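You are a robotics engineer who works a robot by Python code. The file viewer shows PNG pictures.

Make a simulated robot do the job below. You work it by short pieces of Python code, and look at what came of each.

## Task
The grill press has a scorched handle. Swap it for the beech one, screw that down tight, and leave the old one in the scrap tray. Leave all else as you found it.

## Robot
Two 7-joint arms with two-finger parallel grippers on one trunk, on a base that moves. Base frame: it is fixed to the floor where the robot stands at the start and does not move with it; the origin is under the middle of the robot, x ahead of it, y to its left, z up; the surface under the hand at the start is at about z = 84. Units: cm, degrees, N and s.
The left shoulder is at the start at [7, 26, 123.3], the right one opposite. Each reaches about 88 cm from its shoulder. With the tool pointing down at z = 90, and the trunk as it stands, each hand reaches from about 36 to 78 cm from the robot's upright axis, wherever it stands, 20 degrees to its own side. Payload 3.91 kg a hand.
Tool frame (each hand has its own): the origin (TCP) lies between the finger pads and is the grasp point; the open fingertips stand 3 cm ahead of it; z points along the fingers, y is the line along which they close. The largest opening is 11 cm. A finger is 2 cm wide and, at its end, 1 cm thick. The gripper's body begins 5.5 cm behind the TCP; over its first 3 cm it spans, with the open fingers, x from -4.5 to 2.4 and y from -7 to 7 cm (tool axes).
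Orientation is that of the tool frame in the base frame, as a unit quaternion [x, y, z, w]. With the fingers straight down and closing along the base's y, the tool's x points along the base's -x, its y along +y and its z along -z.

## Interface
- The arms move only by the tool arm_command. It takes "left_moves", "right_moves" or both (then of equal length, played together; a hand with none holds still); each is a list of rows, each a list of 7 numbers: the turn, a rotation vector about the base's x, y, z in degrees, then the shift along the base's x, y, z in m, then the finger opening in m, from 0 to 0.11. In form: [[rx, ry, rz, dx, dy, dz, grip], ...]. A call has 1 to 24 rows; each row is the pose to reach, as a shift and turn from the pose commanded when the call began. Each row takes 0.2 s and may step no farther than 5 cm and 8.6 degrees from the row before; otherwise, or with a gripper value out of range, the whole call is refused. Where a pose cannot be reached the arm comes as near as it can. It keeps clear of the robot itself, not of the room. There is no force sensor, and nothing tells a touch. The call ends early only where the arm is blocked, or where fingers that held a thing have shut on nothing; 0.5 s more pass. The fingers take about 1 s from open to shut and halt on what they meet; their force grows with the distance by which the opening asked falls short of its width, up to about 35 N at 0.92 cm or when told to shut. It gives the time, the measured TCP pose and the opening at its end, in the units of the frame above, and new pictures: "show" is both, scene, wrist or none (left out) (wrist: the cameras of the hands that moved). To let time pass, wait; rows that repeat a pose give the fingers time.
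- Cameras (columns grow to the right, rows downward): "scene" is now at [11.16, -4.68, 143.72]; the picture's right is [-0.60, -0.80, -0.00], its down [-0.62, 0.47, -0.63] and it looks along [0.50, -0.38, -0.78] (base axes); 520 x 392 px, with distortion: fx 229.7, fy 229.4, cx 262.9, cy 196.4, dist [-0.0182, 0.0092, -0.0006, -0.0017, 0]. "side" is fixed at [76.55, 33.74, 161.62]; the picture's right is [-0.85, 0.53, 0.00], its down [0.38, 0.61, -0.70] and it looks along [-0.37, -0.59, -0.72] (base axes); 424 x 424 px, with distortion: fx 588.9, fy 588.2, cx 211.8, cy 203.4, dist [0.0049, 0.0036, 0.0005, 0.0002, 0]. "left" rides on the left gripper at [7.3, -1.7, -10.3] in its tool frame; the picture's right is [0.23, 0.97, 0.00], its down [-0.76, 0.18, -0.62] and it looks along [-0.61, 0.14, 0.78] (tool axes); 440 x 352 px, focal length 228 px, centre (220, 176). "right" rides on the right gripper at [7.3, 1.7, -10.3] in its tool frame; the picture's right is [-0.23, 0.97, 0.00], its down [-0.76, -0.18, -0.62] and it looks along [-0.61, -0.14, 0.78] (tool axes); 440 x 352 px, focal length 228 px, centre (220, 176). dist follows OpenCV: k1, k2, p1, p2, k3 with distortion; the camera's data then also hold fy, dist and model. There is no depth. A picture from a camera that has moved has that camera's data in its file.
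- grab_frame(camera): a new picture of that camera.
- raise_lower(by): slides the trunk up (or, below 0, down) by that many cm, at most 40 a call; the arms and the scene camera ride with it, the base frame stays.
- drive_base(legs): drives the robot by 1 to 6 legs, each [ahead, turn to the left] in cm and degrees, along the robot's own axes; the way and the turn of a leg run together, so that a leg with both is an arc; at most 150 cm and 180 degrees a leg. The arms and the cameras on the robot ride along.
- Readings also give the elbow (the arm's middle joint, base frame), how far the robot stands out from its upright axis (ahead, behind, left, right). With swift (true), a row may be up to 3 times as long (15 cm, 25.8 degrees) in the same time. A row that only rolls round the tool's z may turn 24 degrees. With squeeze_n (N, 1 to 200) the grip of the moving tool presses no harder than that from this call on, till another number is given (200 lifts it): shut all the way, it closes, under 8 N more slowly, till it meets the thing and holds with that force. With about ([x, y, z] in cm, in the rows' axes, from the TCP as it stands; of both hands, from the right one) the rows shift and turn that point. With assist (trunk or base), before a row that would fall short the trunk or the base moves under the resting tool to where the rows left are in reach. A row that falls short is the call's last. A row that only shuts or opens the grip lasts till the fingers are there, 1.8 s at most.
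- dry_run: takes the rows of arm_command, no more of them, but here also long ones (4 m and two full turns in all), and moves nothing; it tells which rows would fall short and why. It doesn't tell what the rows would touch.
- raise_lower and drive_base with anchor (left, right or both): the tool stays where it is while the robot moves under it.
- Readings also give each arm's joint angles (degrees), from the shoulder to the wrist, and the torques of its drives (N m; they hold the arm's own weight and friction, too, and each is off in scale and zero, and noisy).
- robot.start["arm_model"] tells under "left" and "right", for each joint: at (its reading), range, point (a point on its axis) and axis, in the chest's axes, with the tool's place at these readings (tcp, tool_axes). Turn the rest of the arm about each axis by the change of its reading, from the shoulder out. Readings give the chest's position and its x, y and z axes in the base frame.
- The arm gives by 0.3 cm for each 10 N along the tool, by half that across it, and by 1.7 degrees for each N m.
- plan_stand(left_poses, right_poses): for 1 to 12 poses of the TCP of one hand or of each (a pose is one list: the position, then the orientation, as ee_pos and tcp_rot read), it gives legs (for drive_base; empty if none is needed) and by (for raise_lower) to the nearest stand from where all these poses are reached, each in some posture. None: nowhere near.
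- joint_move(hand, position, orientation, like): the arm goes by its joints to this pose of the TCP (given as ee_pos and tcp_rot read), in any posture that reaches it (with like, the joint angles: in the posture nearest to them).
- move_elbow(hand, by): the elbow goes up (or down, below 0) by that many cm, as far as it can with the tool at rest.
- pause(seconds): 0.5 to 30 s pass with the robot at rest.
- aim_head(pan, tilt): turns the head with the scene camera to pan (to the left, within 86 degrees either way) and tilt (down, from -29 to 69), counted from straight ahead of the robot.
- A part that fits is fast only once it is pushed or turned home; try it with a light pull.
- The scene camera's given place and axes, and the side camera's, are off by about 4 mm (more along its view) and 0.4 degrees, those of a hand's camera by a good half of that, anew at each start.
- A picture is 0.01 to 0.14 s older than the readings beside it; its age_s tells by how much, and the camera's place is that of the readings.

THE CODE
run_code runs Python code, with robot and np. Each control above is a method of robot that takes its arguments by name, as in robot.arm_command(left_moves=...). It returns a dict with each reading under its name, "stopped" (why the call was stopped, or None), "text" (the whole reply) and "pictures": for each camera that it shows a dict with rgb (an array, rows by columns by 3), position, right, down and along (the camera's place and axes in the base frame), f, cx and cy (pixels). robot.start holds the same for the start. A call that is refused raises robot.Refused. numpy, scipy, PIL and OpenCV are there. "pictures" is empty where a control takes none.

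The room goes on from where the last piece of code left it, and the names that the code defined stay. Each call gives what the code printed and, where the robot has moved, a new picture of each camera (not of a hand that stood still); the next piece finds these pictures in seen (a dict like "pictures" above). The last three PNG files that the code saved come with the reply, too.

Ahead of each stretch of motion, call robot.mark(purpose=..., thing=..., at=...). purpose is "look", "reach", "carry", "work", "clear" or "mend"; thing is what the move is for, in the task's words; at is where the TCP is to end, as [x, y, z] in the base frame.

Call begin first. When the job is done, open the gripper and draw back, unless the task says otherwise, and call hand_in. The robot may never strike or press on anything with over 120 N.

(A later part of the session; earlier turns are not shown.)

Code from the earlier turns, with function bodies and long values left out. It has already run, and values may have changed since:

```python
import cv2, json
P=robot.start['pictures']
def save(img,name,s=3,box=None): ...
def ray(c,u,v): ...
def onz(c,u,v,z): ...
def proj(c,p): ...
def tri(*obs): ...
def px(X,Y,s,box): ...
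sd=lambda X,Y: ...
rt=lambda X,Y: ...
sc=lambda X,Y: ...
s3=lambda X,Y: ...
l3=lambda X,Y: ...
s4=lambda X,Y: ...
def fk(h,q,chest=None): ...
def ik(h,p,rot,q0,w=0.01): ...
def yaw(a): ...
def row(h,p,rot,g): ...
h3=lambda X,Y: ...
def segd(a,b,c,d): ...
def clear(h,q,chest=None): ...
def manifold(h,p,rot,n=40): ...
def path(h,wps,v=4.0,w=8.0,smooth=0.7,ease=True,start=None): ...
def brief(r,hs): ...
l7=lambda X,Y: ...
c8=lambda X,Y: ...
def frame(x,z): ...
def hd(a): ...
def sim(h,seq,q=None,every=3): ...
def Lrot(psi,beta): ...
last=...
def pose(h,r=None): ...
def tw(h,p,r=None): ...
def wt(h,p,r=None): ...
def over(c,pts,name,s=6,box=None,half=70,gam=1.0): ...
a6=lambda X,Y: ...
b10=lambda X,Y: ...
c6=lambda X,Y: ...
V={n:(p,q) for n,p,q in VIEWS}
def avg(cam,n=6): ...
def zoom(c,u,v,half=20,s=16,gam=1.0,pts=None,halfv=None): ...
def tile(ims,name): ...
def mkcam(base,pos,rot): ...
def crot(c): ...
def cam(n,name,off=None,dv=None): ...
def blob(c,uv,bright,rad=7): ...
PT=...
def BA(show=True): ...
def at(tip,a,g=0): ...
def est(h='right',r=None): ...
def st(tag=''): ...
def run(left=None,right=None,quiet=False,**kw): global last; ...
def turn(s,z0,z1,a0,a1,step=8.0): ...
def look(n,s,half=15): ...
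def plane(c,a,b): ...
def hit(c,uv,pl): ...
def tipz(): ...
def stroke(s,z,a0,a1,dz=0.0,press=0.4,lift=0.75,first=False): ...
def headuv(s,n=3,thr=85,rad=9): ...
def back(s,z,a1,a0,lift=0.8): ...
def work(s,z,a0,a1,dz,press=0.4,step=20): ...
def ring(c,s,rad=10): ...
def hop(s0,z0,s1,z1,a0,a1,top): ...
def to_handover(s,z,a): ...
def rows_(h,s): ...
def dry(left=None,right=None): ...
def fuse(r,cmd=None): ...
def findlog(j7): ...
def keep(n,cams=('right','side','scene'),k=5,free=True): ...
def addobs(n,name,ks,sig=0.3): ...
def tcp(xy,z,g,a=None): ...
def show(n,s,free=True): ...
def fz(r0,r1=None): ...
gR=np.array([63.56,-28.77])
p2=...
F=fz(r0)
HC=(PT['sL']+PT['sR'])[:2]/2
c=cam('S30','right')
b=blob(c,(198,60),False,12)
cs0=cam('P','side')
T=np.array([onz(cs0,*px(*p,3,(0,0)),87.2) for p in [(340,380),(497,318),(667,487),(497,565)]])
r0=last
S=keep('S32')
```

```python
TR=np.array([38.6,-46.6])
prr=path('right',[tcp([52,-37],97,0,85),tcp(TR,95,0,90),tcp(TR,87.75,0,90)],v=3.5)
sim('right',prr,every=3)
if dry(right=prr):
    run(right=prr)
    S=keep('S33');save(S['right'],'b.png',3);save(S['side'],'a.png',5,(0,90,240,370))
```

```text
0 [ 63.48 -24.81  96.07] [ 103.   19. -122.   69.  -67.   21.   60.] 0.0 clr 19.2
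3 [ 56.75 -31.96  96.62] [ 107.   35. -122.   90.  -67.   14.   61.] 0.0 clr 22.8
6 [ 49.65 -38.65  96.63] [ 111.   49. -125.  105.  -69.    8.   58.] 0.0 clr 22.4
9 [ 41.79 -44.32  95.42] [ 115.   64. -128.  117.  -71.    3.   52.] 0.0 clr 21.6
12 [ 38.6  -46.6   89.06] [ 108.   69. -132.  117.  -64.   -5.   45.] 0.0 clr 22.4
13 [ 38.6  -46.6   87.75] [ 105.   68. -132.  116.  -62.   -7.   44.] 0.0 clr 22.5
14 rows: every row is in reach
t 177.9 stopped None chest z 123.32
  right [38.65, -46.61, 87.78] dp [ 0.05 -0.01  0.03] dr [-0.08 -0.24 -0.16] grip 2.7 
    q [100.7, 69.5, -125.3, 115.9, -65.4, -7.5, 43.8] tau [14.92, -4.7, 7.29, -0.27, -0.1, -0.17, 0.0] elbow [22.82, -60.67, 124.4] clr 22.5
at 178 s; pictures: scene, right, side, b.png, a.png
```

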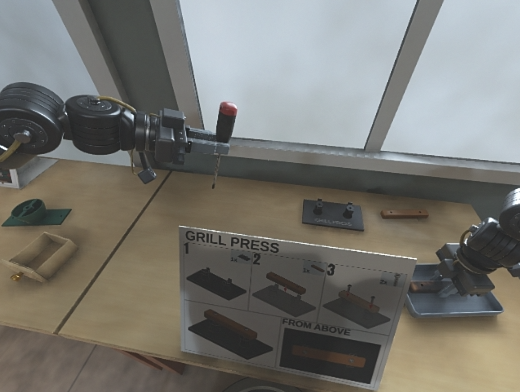

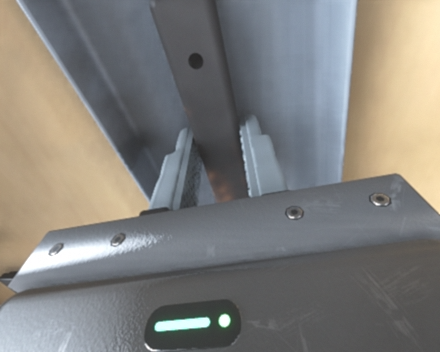

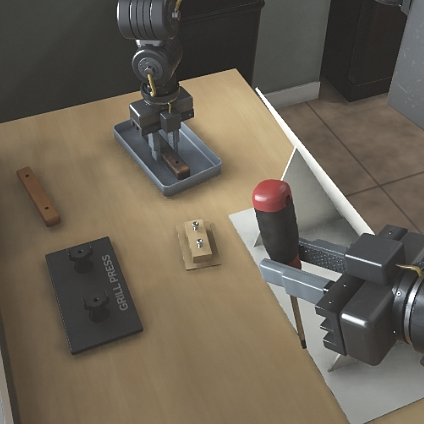

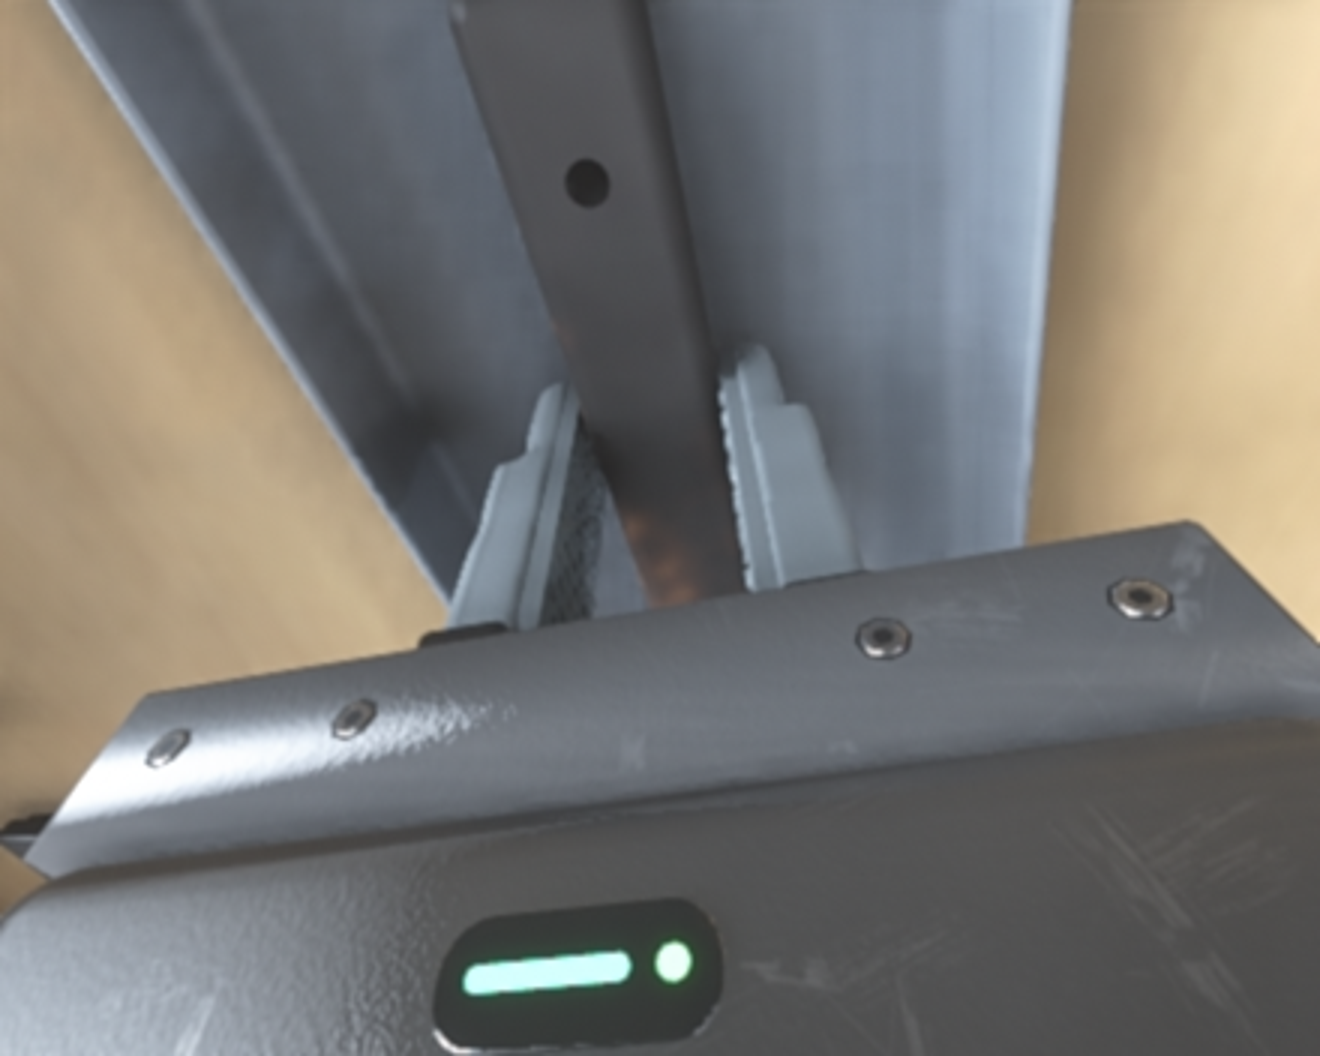

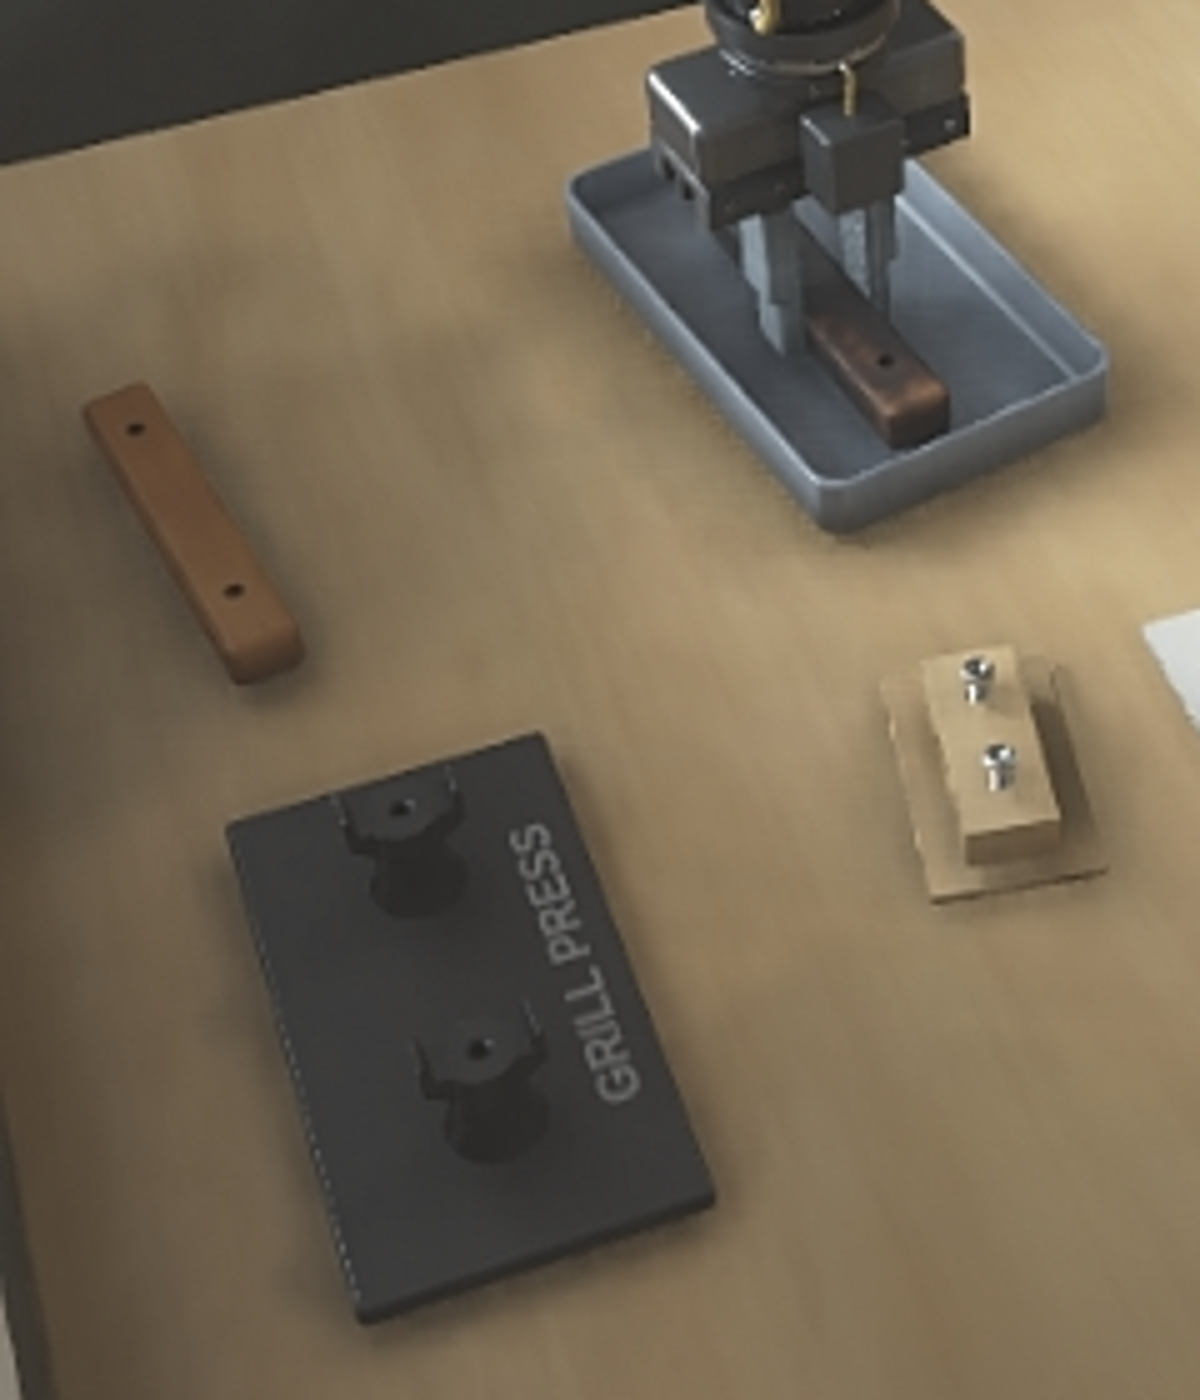

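```python
print('held hole',blob(S['right'],(195,61),False,12))
robot.mark(purpose="clear",thing="scorched handle",at=[*TR,95.0])
run(right=[tcp(TR,87.65,0,90),tcp(TR,87.65,4.6,90)],quiet=True)
NC=(PT['h1']+PT['h2'])[:2]/2;NA=np.degrees(np.arctan2(*(PT['h1']-PT['h2'])[1::-1]));print(NC,NA)
robot.mark(purpose="reach",thing="beech handle",at=[*NC,87.35])
run(right=path('right',[tcp(TR,95,4.6,90),tcp([52,-47.6],96,4.6,NA),tcp(NC,94,4.6,NA),tcp(NC,87.35,4.6,NA)],v=3.5))
S=keep('S34');save(S['right'],'b.png',3)
c=cam('S34','right');b=blob(c,proj(c,PT['h2']),False,12);print(proj(c,PT['h2']),b,onz(c,*b[0],86.05))
```

```text
held hole (array([195.39,  60.57]), np.float64(15.209592689617624))
[ 64.15 -48.68] 90.65824337026031
t 181.6 stopped None chest z 123.27
  right [64.39, -48.56, 87.35] dp [0.24 0.12 0.  ] dr [0.16 0.   0.15] grip 4.59 
    q [88.2, 28.7, -128.1, 34.3, -64.1, 30.3, 12.4] tau [28.99, -1.69, 3.84, -4.42, 0.11, 0.02, 0.02] elbow [41.33, -41.95, 119.9] clr 17.5
[197.85  57.2 ] (array([198.21,  57.39]), np.float64(15.304779890462227)) [ 64.19 -53.69  86.05]
at 182 s; pictures: scene, right, side, b.png
```

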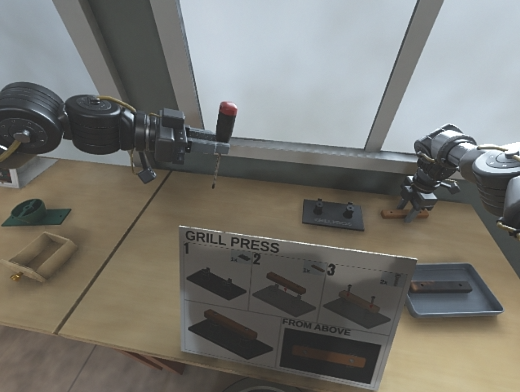

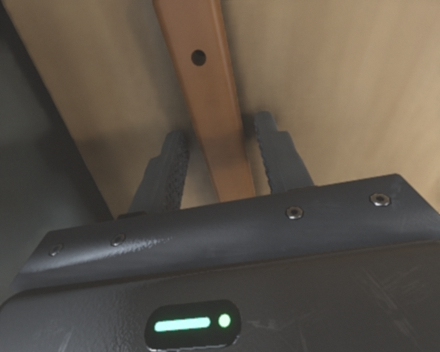

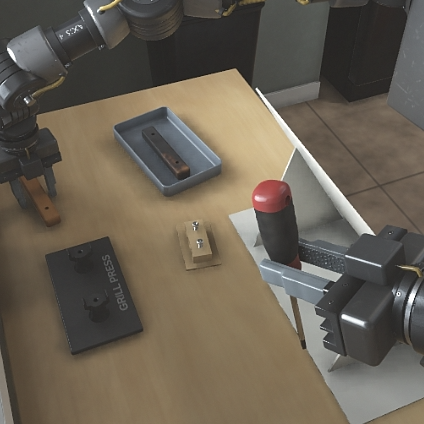

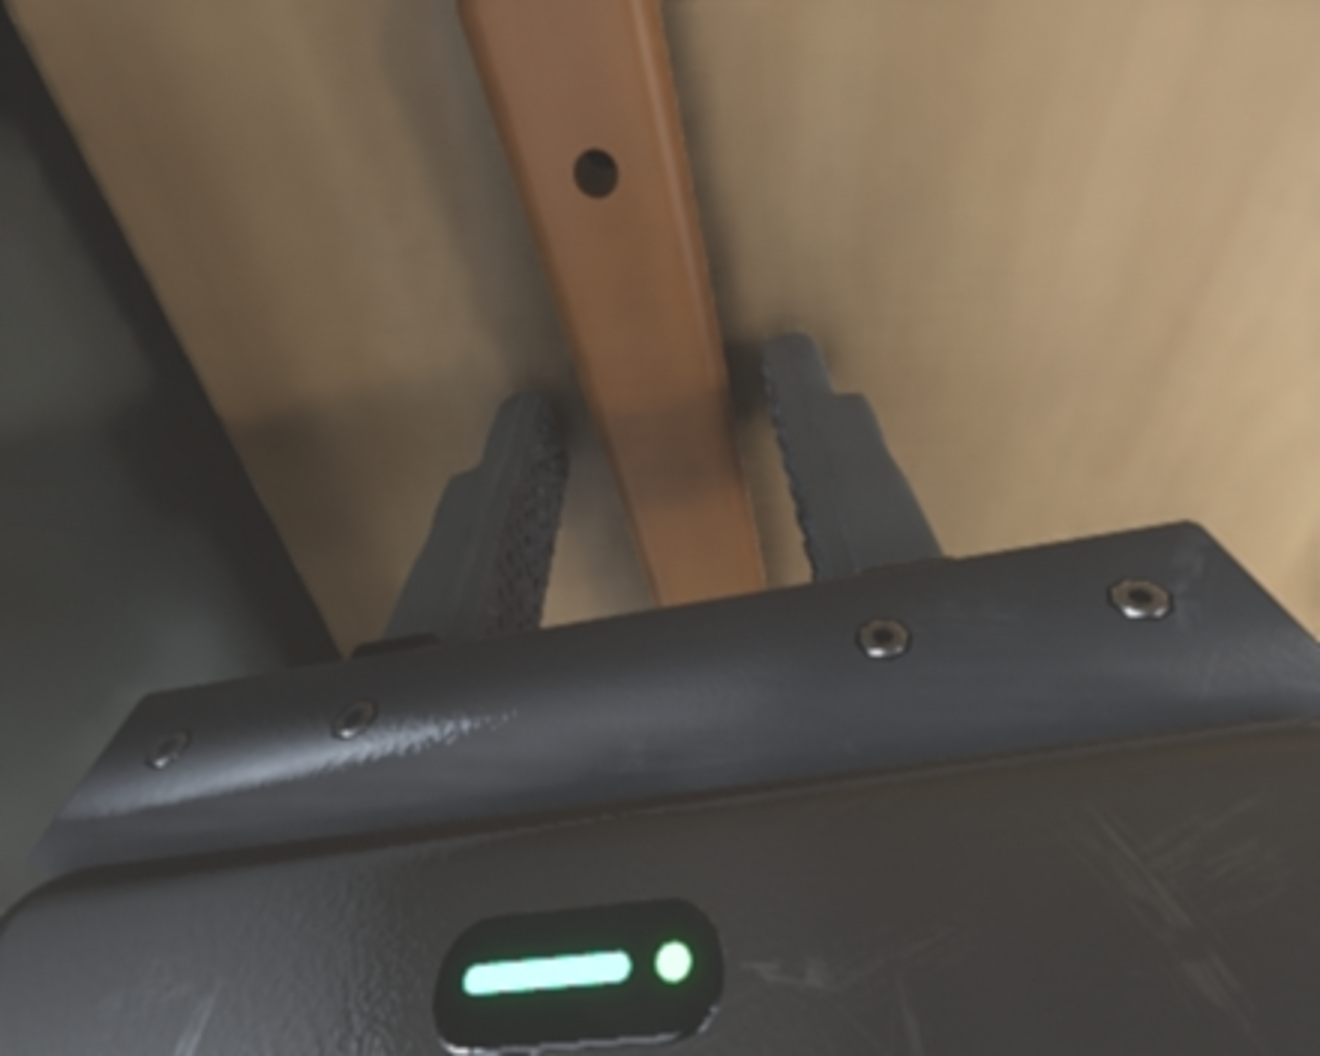

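```python
run(right=[tcp(NC,87.35,0,NA)],squeeze_n=25)
assert 2.4<last['right_grip_width']<3
robot.mark(purpose="carry",thing="beech handle",at=[*HC,92.35])
run(right=path('right',[tcp(NC,95.5,0,NA),tcp([64.3,-37],97.5,0,85),tcp(HC,97,0),tcp(HC,94.1,0)],v=3.2))
S=keep('S35');save(S['right'],'b.png',3)
c=cam('S35','right');b=blob(c,(196,58),False,12);zt=V['S35'][1][0][2]-1.3;print(b,onz(c,*b[0],zt),PT['sR'])
c=cam('S35','side');uv=proj(c,[*PT['sL'][:2],zt]);b=blob(c,uv,False,4);print(uv,b,onz(c,*b[0],zt),PT['sL'])
save(S['side'],'a.png',6,(20,190,170,370))
```

```text
t 182.7 stopped None chest z 123.27
  right [64.21, -48.6, 87.44] dp [0.06 0.08 0.09] dr [0.16 0.   0.31] grip 2.73 
    q [88.3, 28.9, -127.9, 34.6, -64.2, 30.1, 12.4] tau [28.69, -0.6, 3.64, -4.44, 0.07, -0.12, 0.02] elbow [41.22, -42.0, 120.47] clr 17.6
t 185.9 stopped None chest z 123.33
  right [64.41, -23.83, 94.14] dp [0.03 0.03 0.04] dr [-0.16  0.01  0.23] grip 2.73 
    q [98.3, 17.1, -118.6, 63.4, -69.7, 18.6, 56.7] tau [29.67, -0.25, 6.99, -3.02, 0.07, -0.12, 0.0] elbow [43.74, -34.73, 127.08] clr 17.8
(array([195.08,  59.86]), np.float64(15.174235200437602)) [ 63.59 -28.78  92.87] [ 63.55 -28.8   91.34]
[ 90.81 283.36] (array([ 90.94, 283.54]), np.float64(3.926593321446386)) [ 65.2  -18.88  92.87] [ 65.2  -18.92  91.38]
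at 186 s; pictures: scene, right, side, b.png, a.png
```

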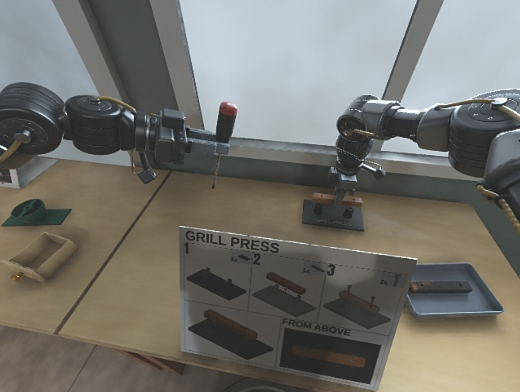

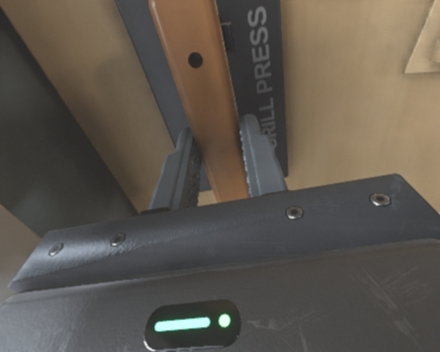

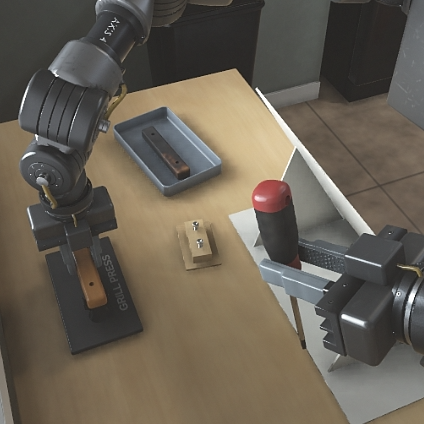

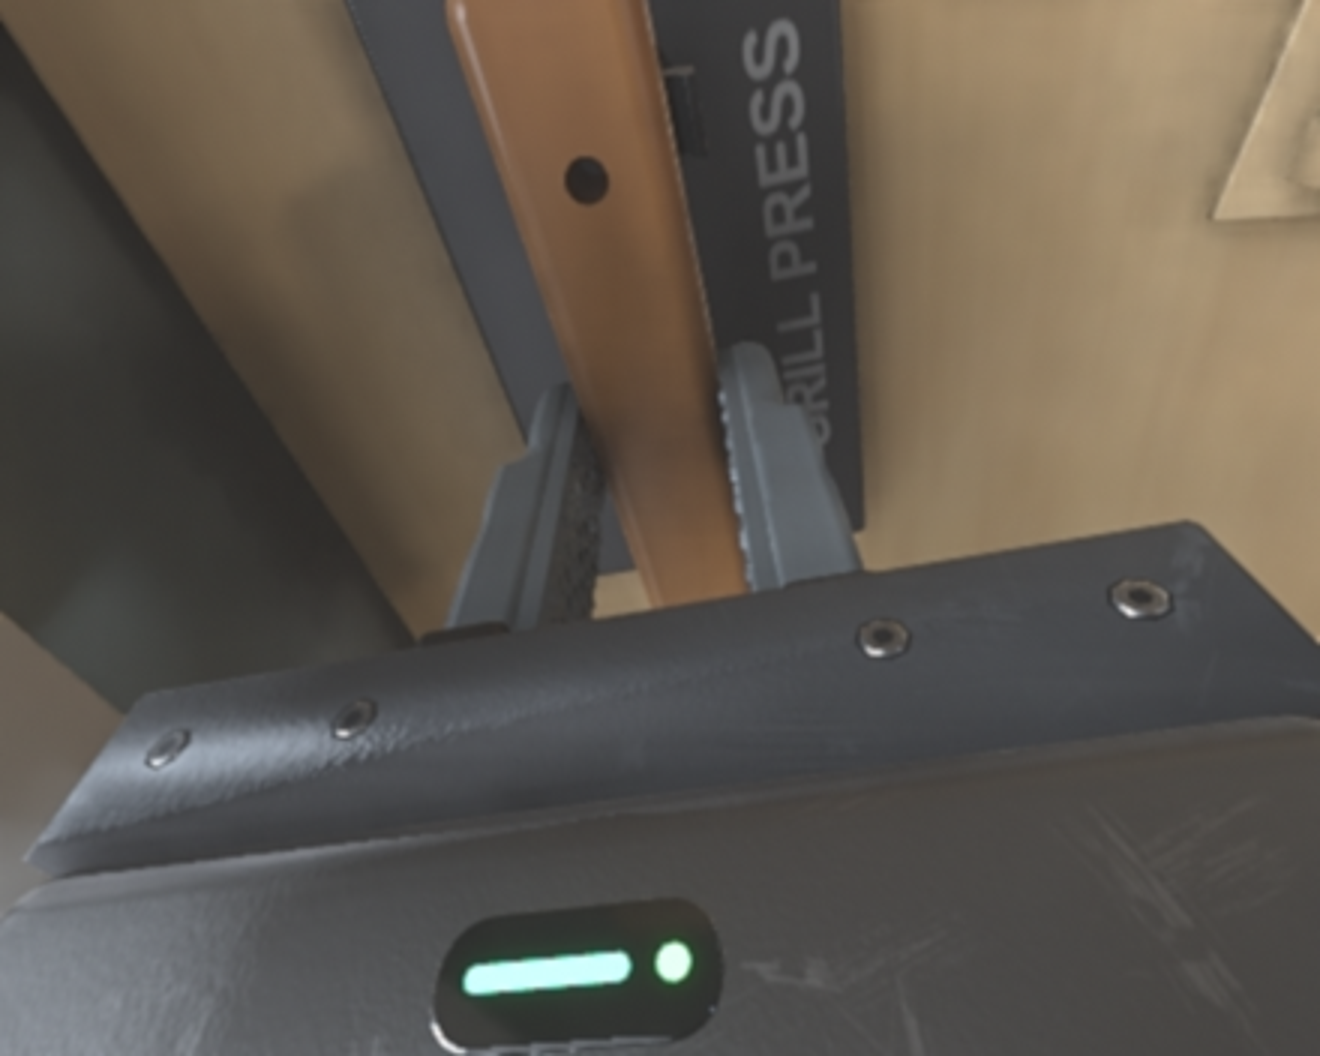

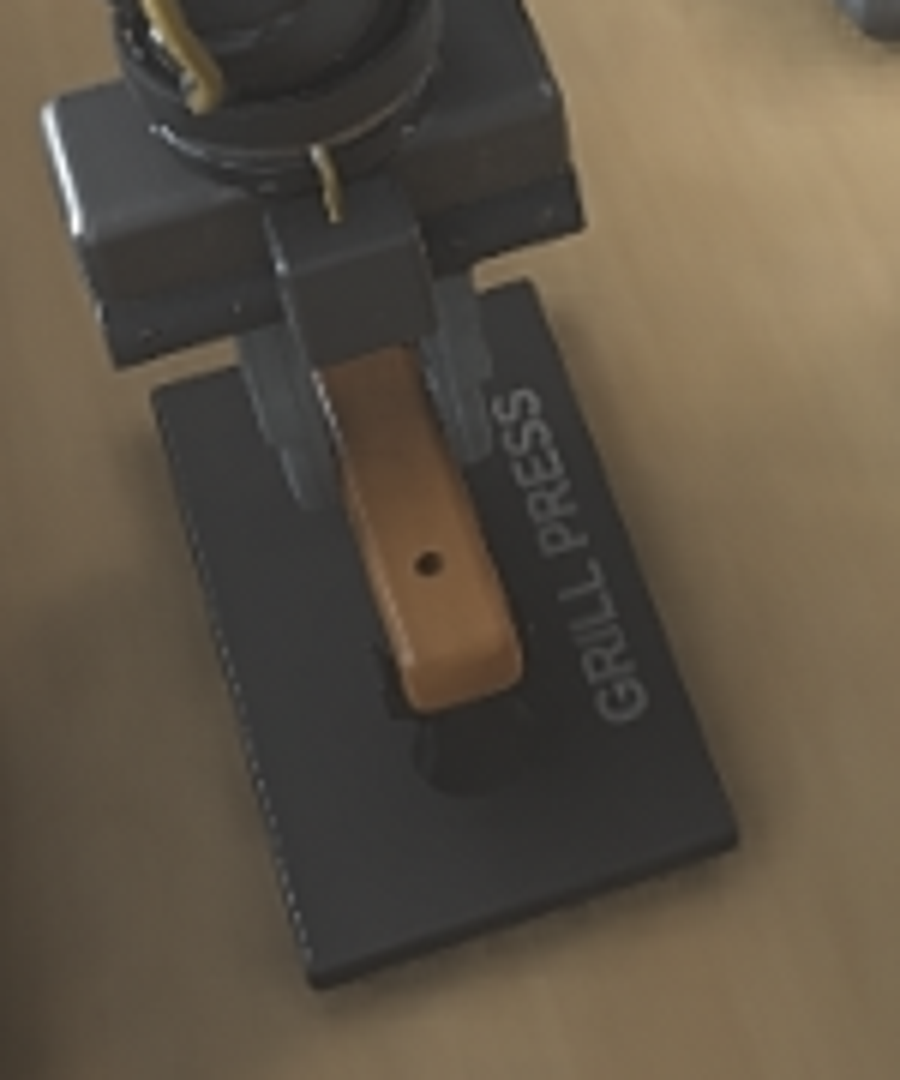

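```python
r0=last;HC2=HC+[-0.02,-0.03]
run(right=[tcp(HC2,93.7,0),tcp(HC2,93.1,0),tcp(HC2,92.6,0),tcp(HC2,92.35,0)]);print('F',fz(r0))
S=keep('S36')
c=cam('S36','right');b=blob(c,(196,58),False,12);zt=91.05;print(b,onz(c,*b[0],zt),PT['sR'])
c=cam('S36','side');uv=proj(c,[*PT['sL'][:2],zt]);b=blob(c,uv,False,4);print(uv,b,onz(c,*b[0],zt),PT['sL'])
def shift(a,b,box):
    A=a['rgb'].mean(2).astype(np.float32);B=b['rgb'].mean(2).astype(np.float32)
    x0,y0,x1,y1=box;W=np.float32([[1,0,x0],[0,1,y0]])
    cc,W=cv2.findTransformECC(A[y0:y1,x0:x1],B,W,cv2.MOTION_TRANSLATION,(3,100,1e-5),None,3)
    return W[:,2]-[x0,y0],round(cc,3)
print('text shift vs S30,S31',shift(V['S30'][0]['right'],S['right'],(248,4,282,100)),shift(V['S31'][0]['right'],S['right'],(248,4,282,100)))
print('press shift in side',shift(P['side'],S['side'],(112,285,150,345)))
c=cam('S33','side')
tile([zoom(S['right'],196,60,half=45,s=7,gam=.6),zoom(V['S30'][0]['right'],196,60,half=45,s=7,gam=.6)],'a.png')
tile([zoom(c,*proj(c,[*PT[k][:2],89.05]),half=16,s=16,gam=.6,pts=proj(c,[*PT[k][:2],89.05])) for k in('sL','sR')]+[zoom(S['side'],93,292,half=16,s=16,gam=.6,pts=uv)],'b.png')
```

```text
t 187.0 stopped None chest z 123.33
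  right [64.41, -23.88, 92.52] dp [0.05 0.01 0.17] dr [-0.09 -0.07  0.23] grip 2.73 
    q [96.4, 16.8, -118.8, 62.2, -68.5, 17.8, 56.4] tau [29.49, -1.92, 6.27, -3.12, 0.19, -0.29, -0.11] elbow [43.89, -34.37, 126.01] clr 17.1
F 1.0454407987578893
(array([195.15,  59.76]), np.float64(15.191269449366246)) [ 63.61 -28.8   91.05] [ 63.55 -28.8   91.34]
[ 92.74 290.8 ] (array([ 92.83, 290.33]), np.float64(3.934185838987124)) [ 65.15 -18.99  91.05] [ 65.2  -18.92  91.38]
text shift vs S30,S31 (array([-1.23,  0.6 ]), 0.998) (array([-0.51,  0.27]), 0.996)
press shift in side (array([ 0.03, -0.5 ]), 0.99)
at 187 s; pictures: scene, right, side, a.png, b.png
```

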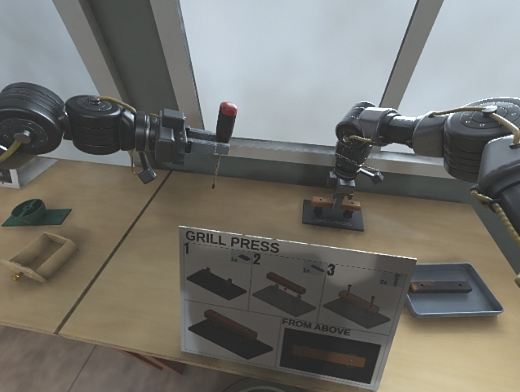

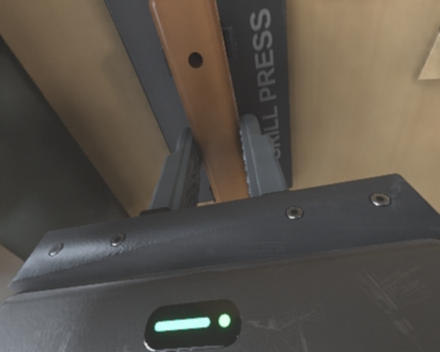

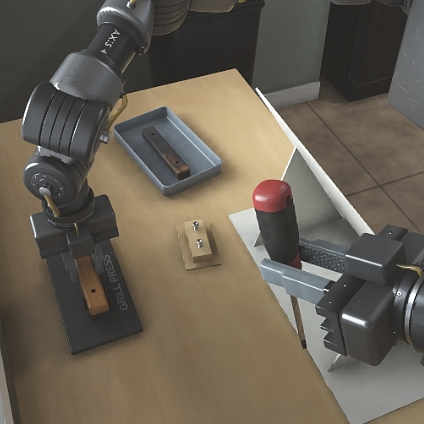

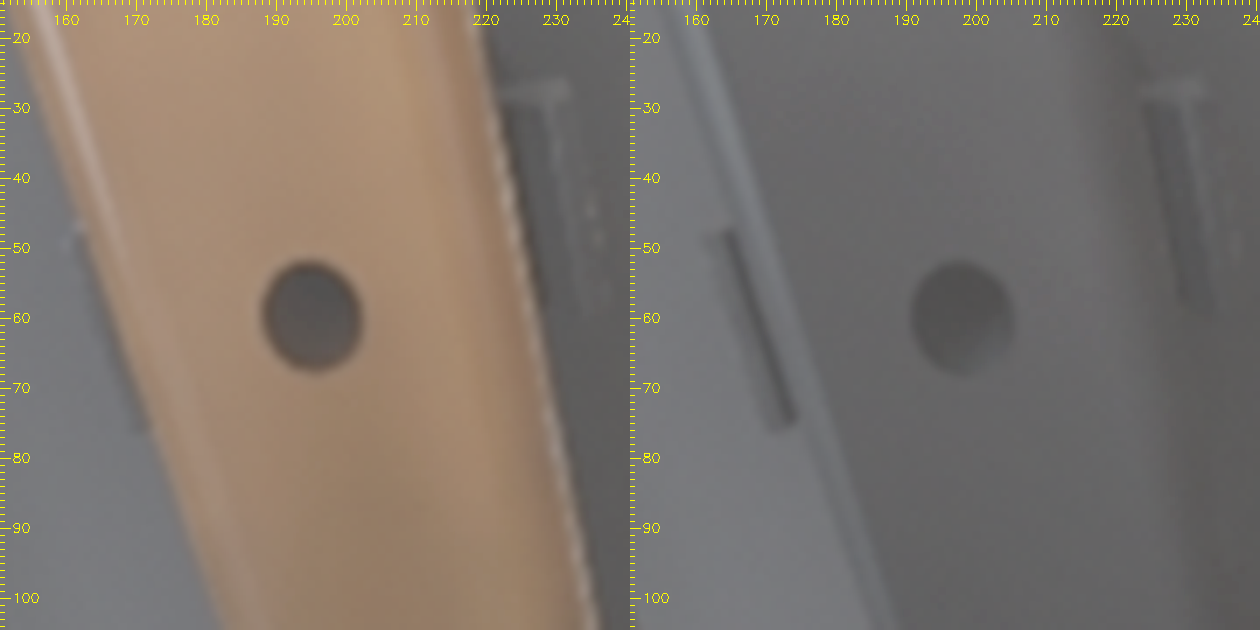

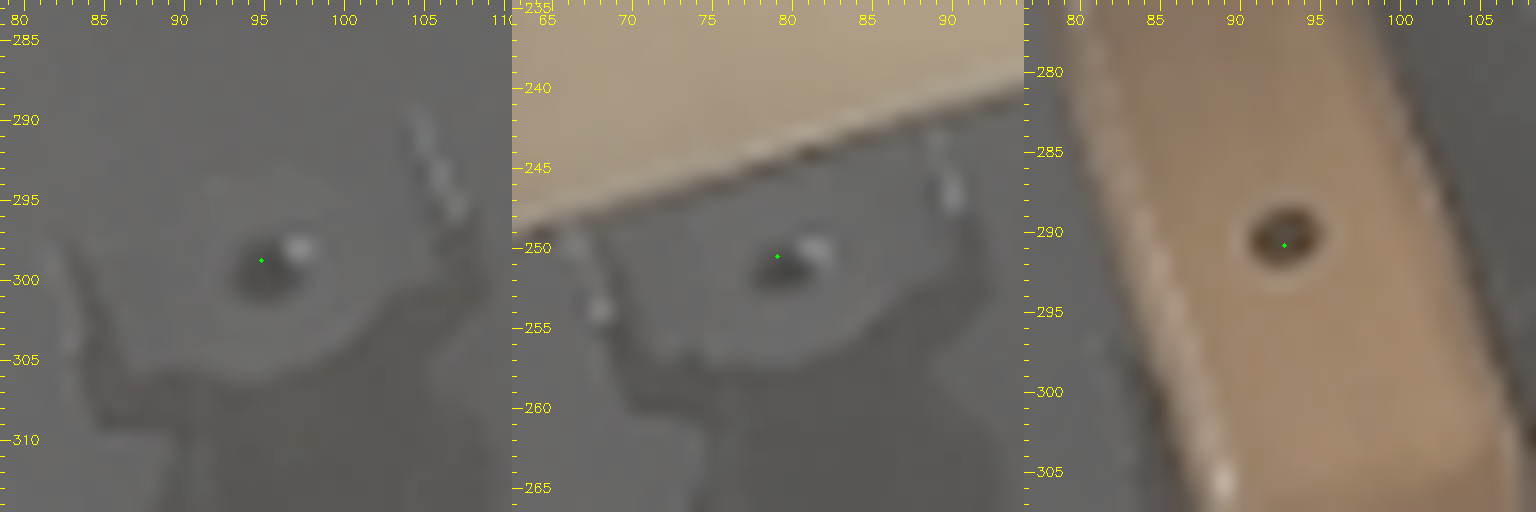

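```python
for n in('S6','S13','S17','S18','S21','S27','S30','S31','S32','S33','S34','S35','S36'):
    c=V[n][0]['side'];print(n,shift(V['S6'][0]['side'],c,(108,275,132,312)),shift(V['S6'][0]['side'],c,(64,335,90,360)),shift(V['S6'][0]['side'],c,(225,60,250,85)))
for n in('S21','S27','S29','S30','S31','S36'):
    c=V[n][0]['side'];print(n,blob(c,(92.7,290.8),False,4),blob(c,(77,242.5),False,4) if n in('S27','S29') else '')
```

```text
S6 (array([0.03, 0.02]), 0.997) (array([-0.05, -0.02]), 0.999) (array([0.05, 0.01]), 1.0)
S13 (array([0.03, 0.06]), 0.997) (array([-0.02,  0.03]), 0.999) (array([0.04, 0.02]), 1.0)
S17 (array([0.04, 0.04]), 0.996) (array([-0.03,  0.02]), 0.999) (array([0.04, 0.02]), 1.0)
S18 (array([0.04, 0.09]), 0.996) (array([-0.14, -0.08]), 0.997) (array([0.05, 0.01]), 1.0)
S21 (array([0.03, 0.03]), 0.991) (array([-0.05,  0.  ]), 0.999) (array([3.08, 2.27]), 0.718)
S27 (array([0.09, 0.03]), 0.989) (array([-0.24, -0.11]), 0.993) (array([0.07, 0.02]), 1.0)
S30 (array([0.  , 0.05]), 0.988) (array([-0.24, -0.23]), 0.988) (array([0.06, 0.01]), 1.0)
S31 (array([0.01, 0.05]), 0.993) (array([-0.25, -0.22]), 0.988) (array([0.05, 0.02]), 1.0)
S32 (array([0.01, 0.01]), 0.989) (array([-0.3 , -0.05]), 0.993) (array([0.05, 0.01]), 1.0)
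S33 (array([0.1 , 0.02]), 0.965) (array([-0.32,  0.03]), 0.993) (array([0.04, 0.01]), 1.0)
S34 (array([0.21, 0.02]), 0.924) (array([-0.34,  0.01]), 0.993) (array([ 0.03, -0.01]), 1.0)
S35 (array([-0.02,  0.04]), 0.993) (array([-0.34, -0.13]), 0.99) (array([0.03, 0.01]), 1.0)
S36 (array([0.13, 0.08]), 0.987) (array([-0.27, -0.22]), 0.989) (array([0.06, 0.  ]), 1.0)
S21 (array([ 92.79, 290.7 ]), np.float64(3.686170542239)) 
S27 (array([ 93.06, 290.55]), np.float64(3.7794386014985886)) (array([ 77.2 , 242.22]), np.float64(3.364505212867273))
S29 (array([ 93.05, 290.55]), np.float64(3.7370906138751594)) (array([ 77.18, 242.24]), np.float64(3.3138634663094946))
S30 (array([ 93.03, 290.56]), np.float64(3.808279688947355)) 
S31 (array([ 92.5 , 290.75]), np.float64(3.862742020231896)) 
S36 (array([ 92.83, 290.33]), np.float64(3.934185838987124))
at 187 s; pictures: none, as the robot has not moved
```

```python
robot.mark(purpose="work",thing="beech handle",at=[*HC2,92.35])
run(right=[tcp(HC2,92.1,0)]);print('F',fz(r0))
c=avg('side');print(blob(c,(92.7,290.8),False,4))
robot.mark(purpose="clear",thing="beech handle",at=[*HC2,97.0])
run(right=[tcp(HC2,92.3,0),tcp(HC2,92.3,4.4)],quiet=True)
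S=keep('S37');print(blob(S['side'],(92.7,290.8),False,4),blob(S['right'],(196,58),False,12),shift(V['S30'][0]['right'],S['right'],(248,4,282,100)))
q1=np.array([45.50,-21.69])
robot.mark(purpose="reach",thing="left screw",at=[*q1,89.7])
run(right=path('right',[tcp(HC2,97.5,4.4),tcp([55,-22.7],97,3),tcp(q1,94,2.2),tcp(q1,89.7,2.2)],v=3))
S=keep('S38');print(blob(S['side'],(92.7,290.8),False,4),blob(S['side'],(77,242.5),False,4),proj(cam('S38','side'),[[*PT[k][:2],91.05] for k in('sL','sR')]))
tile([zoom(S['right'],220,130,half=30,s=8,gam=.7),zoom(S['side'],199,238,half=15,s=16,gam=.8)],'a.png');save(S['side'],'b.png',6,(20,190,170,370))
```

```text
t 187.6 stopped None chest z 123.34
  right [64.39, -23.89, 92.51] dp [0.03 0.   0.41] dr [-0.01 -0.16  0.23] grip 2.73 
    q [96.4, 17.0, -118.7, 62.4, -68.4, 17.6, 56.5] tau [27.53, -0.24, 5.55, -3.4, 0.01, -0.31, 0.0] elbow [43.76, -34.67, 126.24] clr 17.1
F 4.209865646710594
(array([ 92.85, 290.3 ]), np.float64(3.9291257907979795))
(array([ 92.82, 290.31]), np.float64(3.9694255713009206)) (array([196.05,  60.63]), np.float64(15.324914776271289)) (array([0.02, 1.37]), 0.999)
t 191.1 stopped None chest z 123.07
  right [45.45, -21.6, 89.63] dp [-0.05  0.09 -0.07] dr [-0.38  0.28 -0.01] grip 2.09 
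    q [96.8, 29.9, -116.2, 115.2, -67.1, -3.9, 92.4] tau [24.07, -0.96, 8.06, -0.9, -0.04, -0.05, -0.04] elbow [41.01, -42.68, 125.56] clr 12.4
(array([ 92.82, 290.31]), np.float64(3.9694255713009206)) (array([ 76.63, 242.16]), np.float64(3.343745617149374)) [[ 92.74 290.8 ]
 [ 76.9  242.39]]
at 191 s; pictures: scene, right, side, a.png, b.png
```

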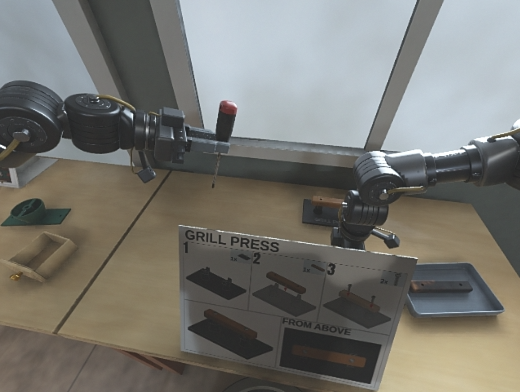

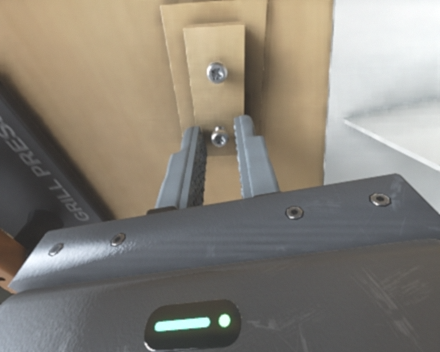

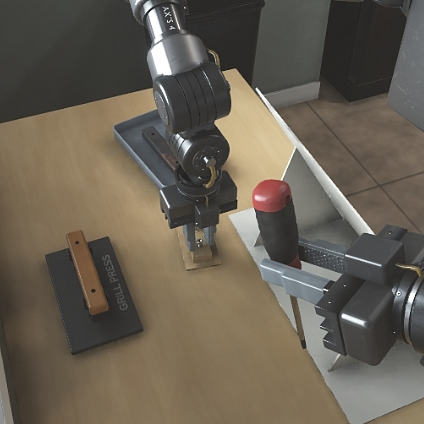

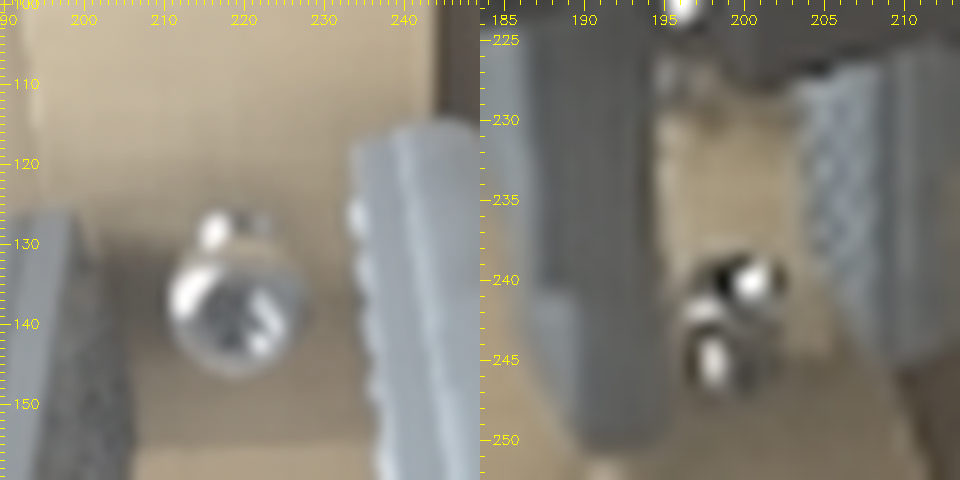

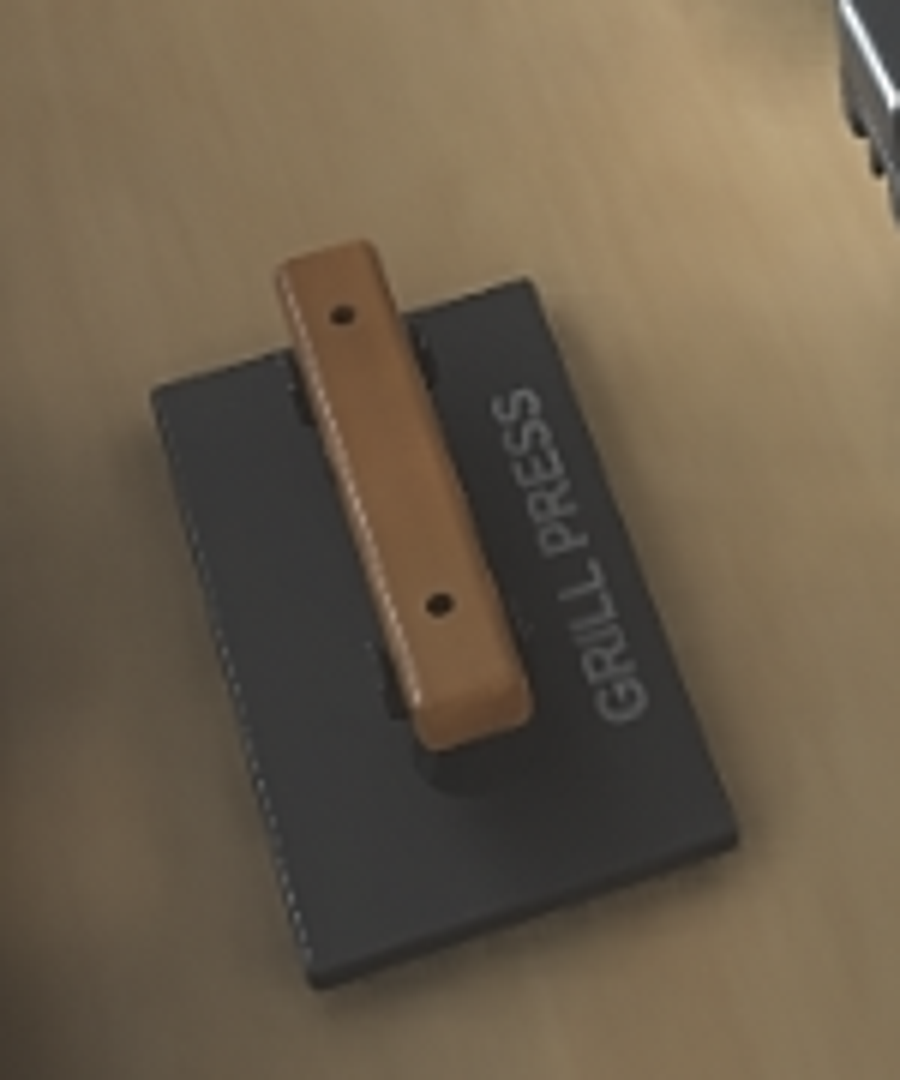

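```python
run(right=[tcp(q1,89.7,0)],squeeze_n=15)
assert 0.8<last['right_grip_width']<1.2
cs0=cam('S38','side');nL=onz(cs0,92.82,290.31,91.1);nR=onz(cs0,76.63,242.16,91.1);print(nL,nR)
robot.mark(purpose="carry",thing="left screw",at=[*nL[:2],94.25])
prr=[tcp(q1,90.2,0),tcp(q1,91,0),tcp(q1,92.2,0)]+path('right',[tcp(q1+[1,0],95,0),tcp([58,-20],99.5,0),tcp(nL,99.5,0),tcp(nL,97.0,0)],v=3,start=tcp(q1,92.2,0))
run(right=prr);S=show('S39',nL)
```

```text
t 192.7 stopped None chest z 123.07
  right [45.59, -21.72, 89.72] dp [ 0.09 -0.03  0.02] dr [-0.38  0.28 -0.01] grip 1.0 
    q [96.9, 29.9, -116.1, 115.2, -67.2, -3.8, 92.5] tau [23.07, -1.75, 7.71, -0.66, 0.02, 0.0, 0.06] elbow [41.13, -42.56, 125.57] clr 12.4
[ 65.16 -18.96  91.1 ] [ 63.58 -28.83  91.1 ]
t 195.7 stopped None chest z 123.2
  right [65.3, -18.88, 96.98] dp [ 0.14  0.08 -0.02] dr [-0.17 -0.15 -0.01] grip 1.0 
    q [101.0, 10.2, -119.9, 59.5, -71.0, 23.1, 59.7] tau [30.43, 0.06, 6.45, -3.49, 0.07, -0.18, 0.04] elbow [44.39, -30.05, 128.81] clr 17.7
at 196 s; pictures: scene, right, side, a.png
```

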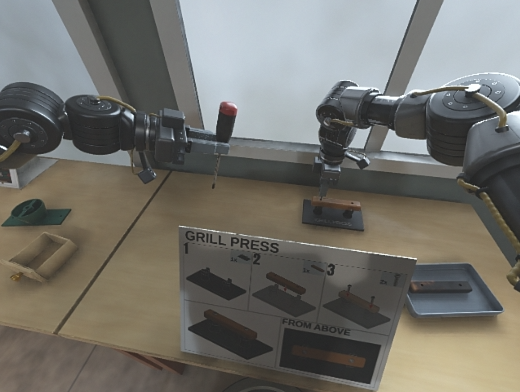

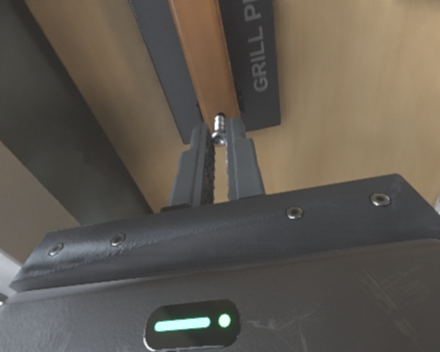

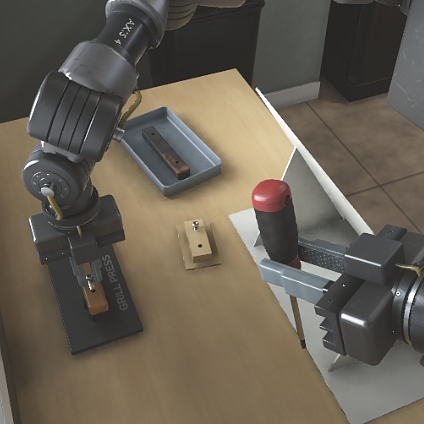

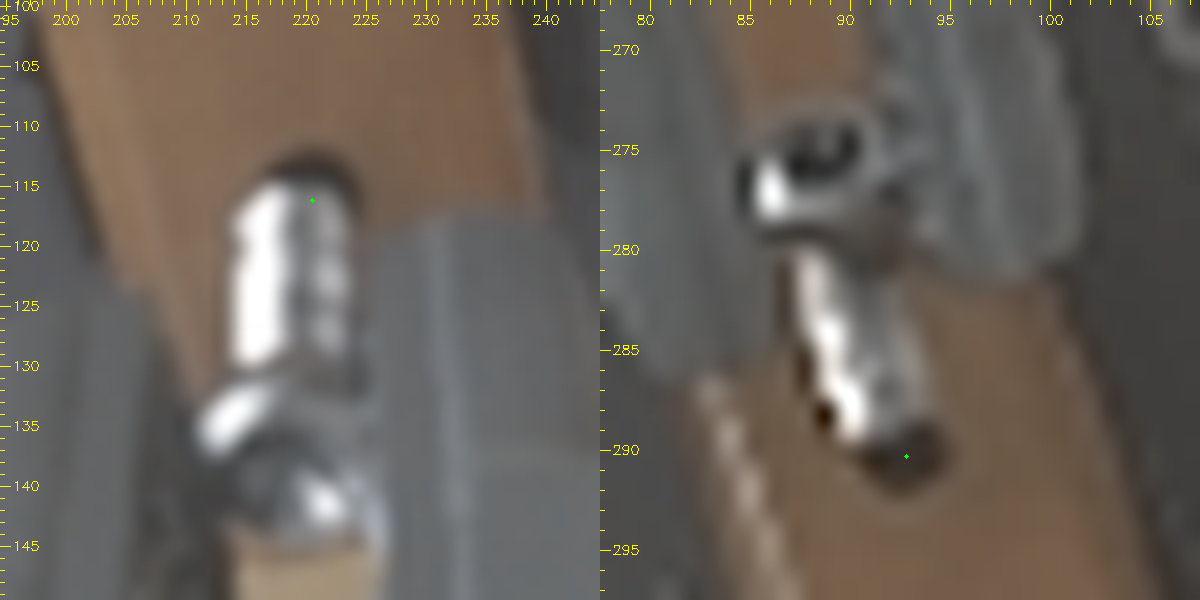

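```python
cr=cam('S39','right');cs_=cam('S39','side')
hole=tri((cr,220.3,115.8),(cs_,92.82,290.31));tp=tri((cr,219.0,118.4),(cs_,91.5,288.0));print(hole,tp)
d=hole[0]-tp[0];print(d)
pL=nL[:2]+d[:2];zL=97.0+d[2]
run(right=[tcp(pL,zL+0.12,0)]);S=show('S40',nL)
```

```text
(array([ 65.16, -18.98,  91.08]), [0.0, 0.0]) (array([ 65.24, -19.05,  91.62]), [0.0, 0.0])
[-0.08  0.07 -0.54]
t 196.3 stopped None chest z 123.33
  right [65.21, -18.87, 96.59] dp [0.13 0.01 0.01] dr [-0.17 -0.15 -0.01] grip 1.0 
    q [101.1, 10.1, -121.6, 60.5, -69.0, 23.7, 61.1] tau [29.1, -1.07, 5.92, -3.77, 0.08, 0.01, 0.01] elbow [44.28, -30.08, 128.87] clr 17.8
at 196 s; pictures: scene, right, side, a.png
```

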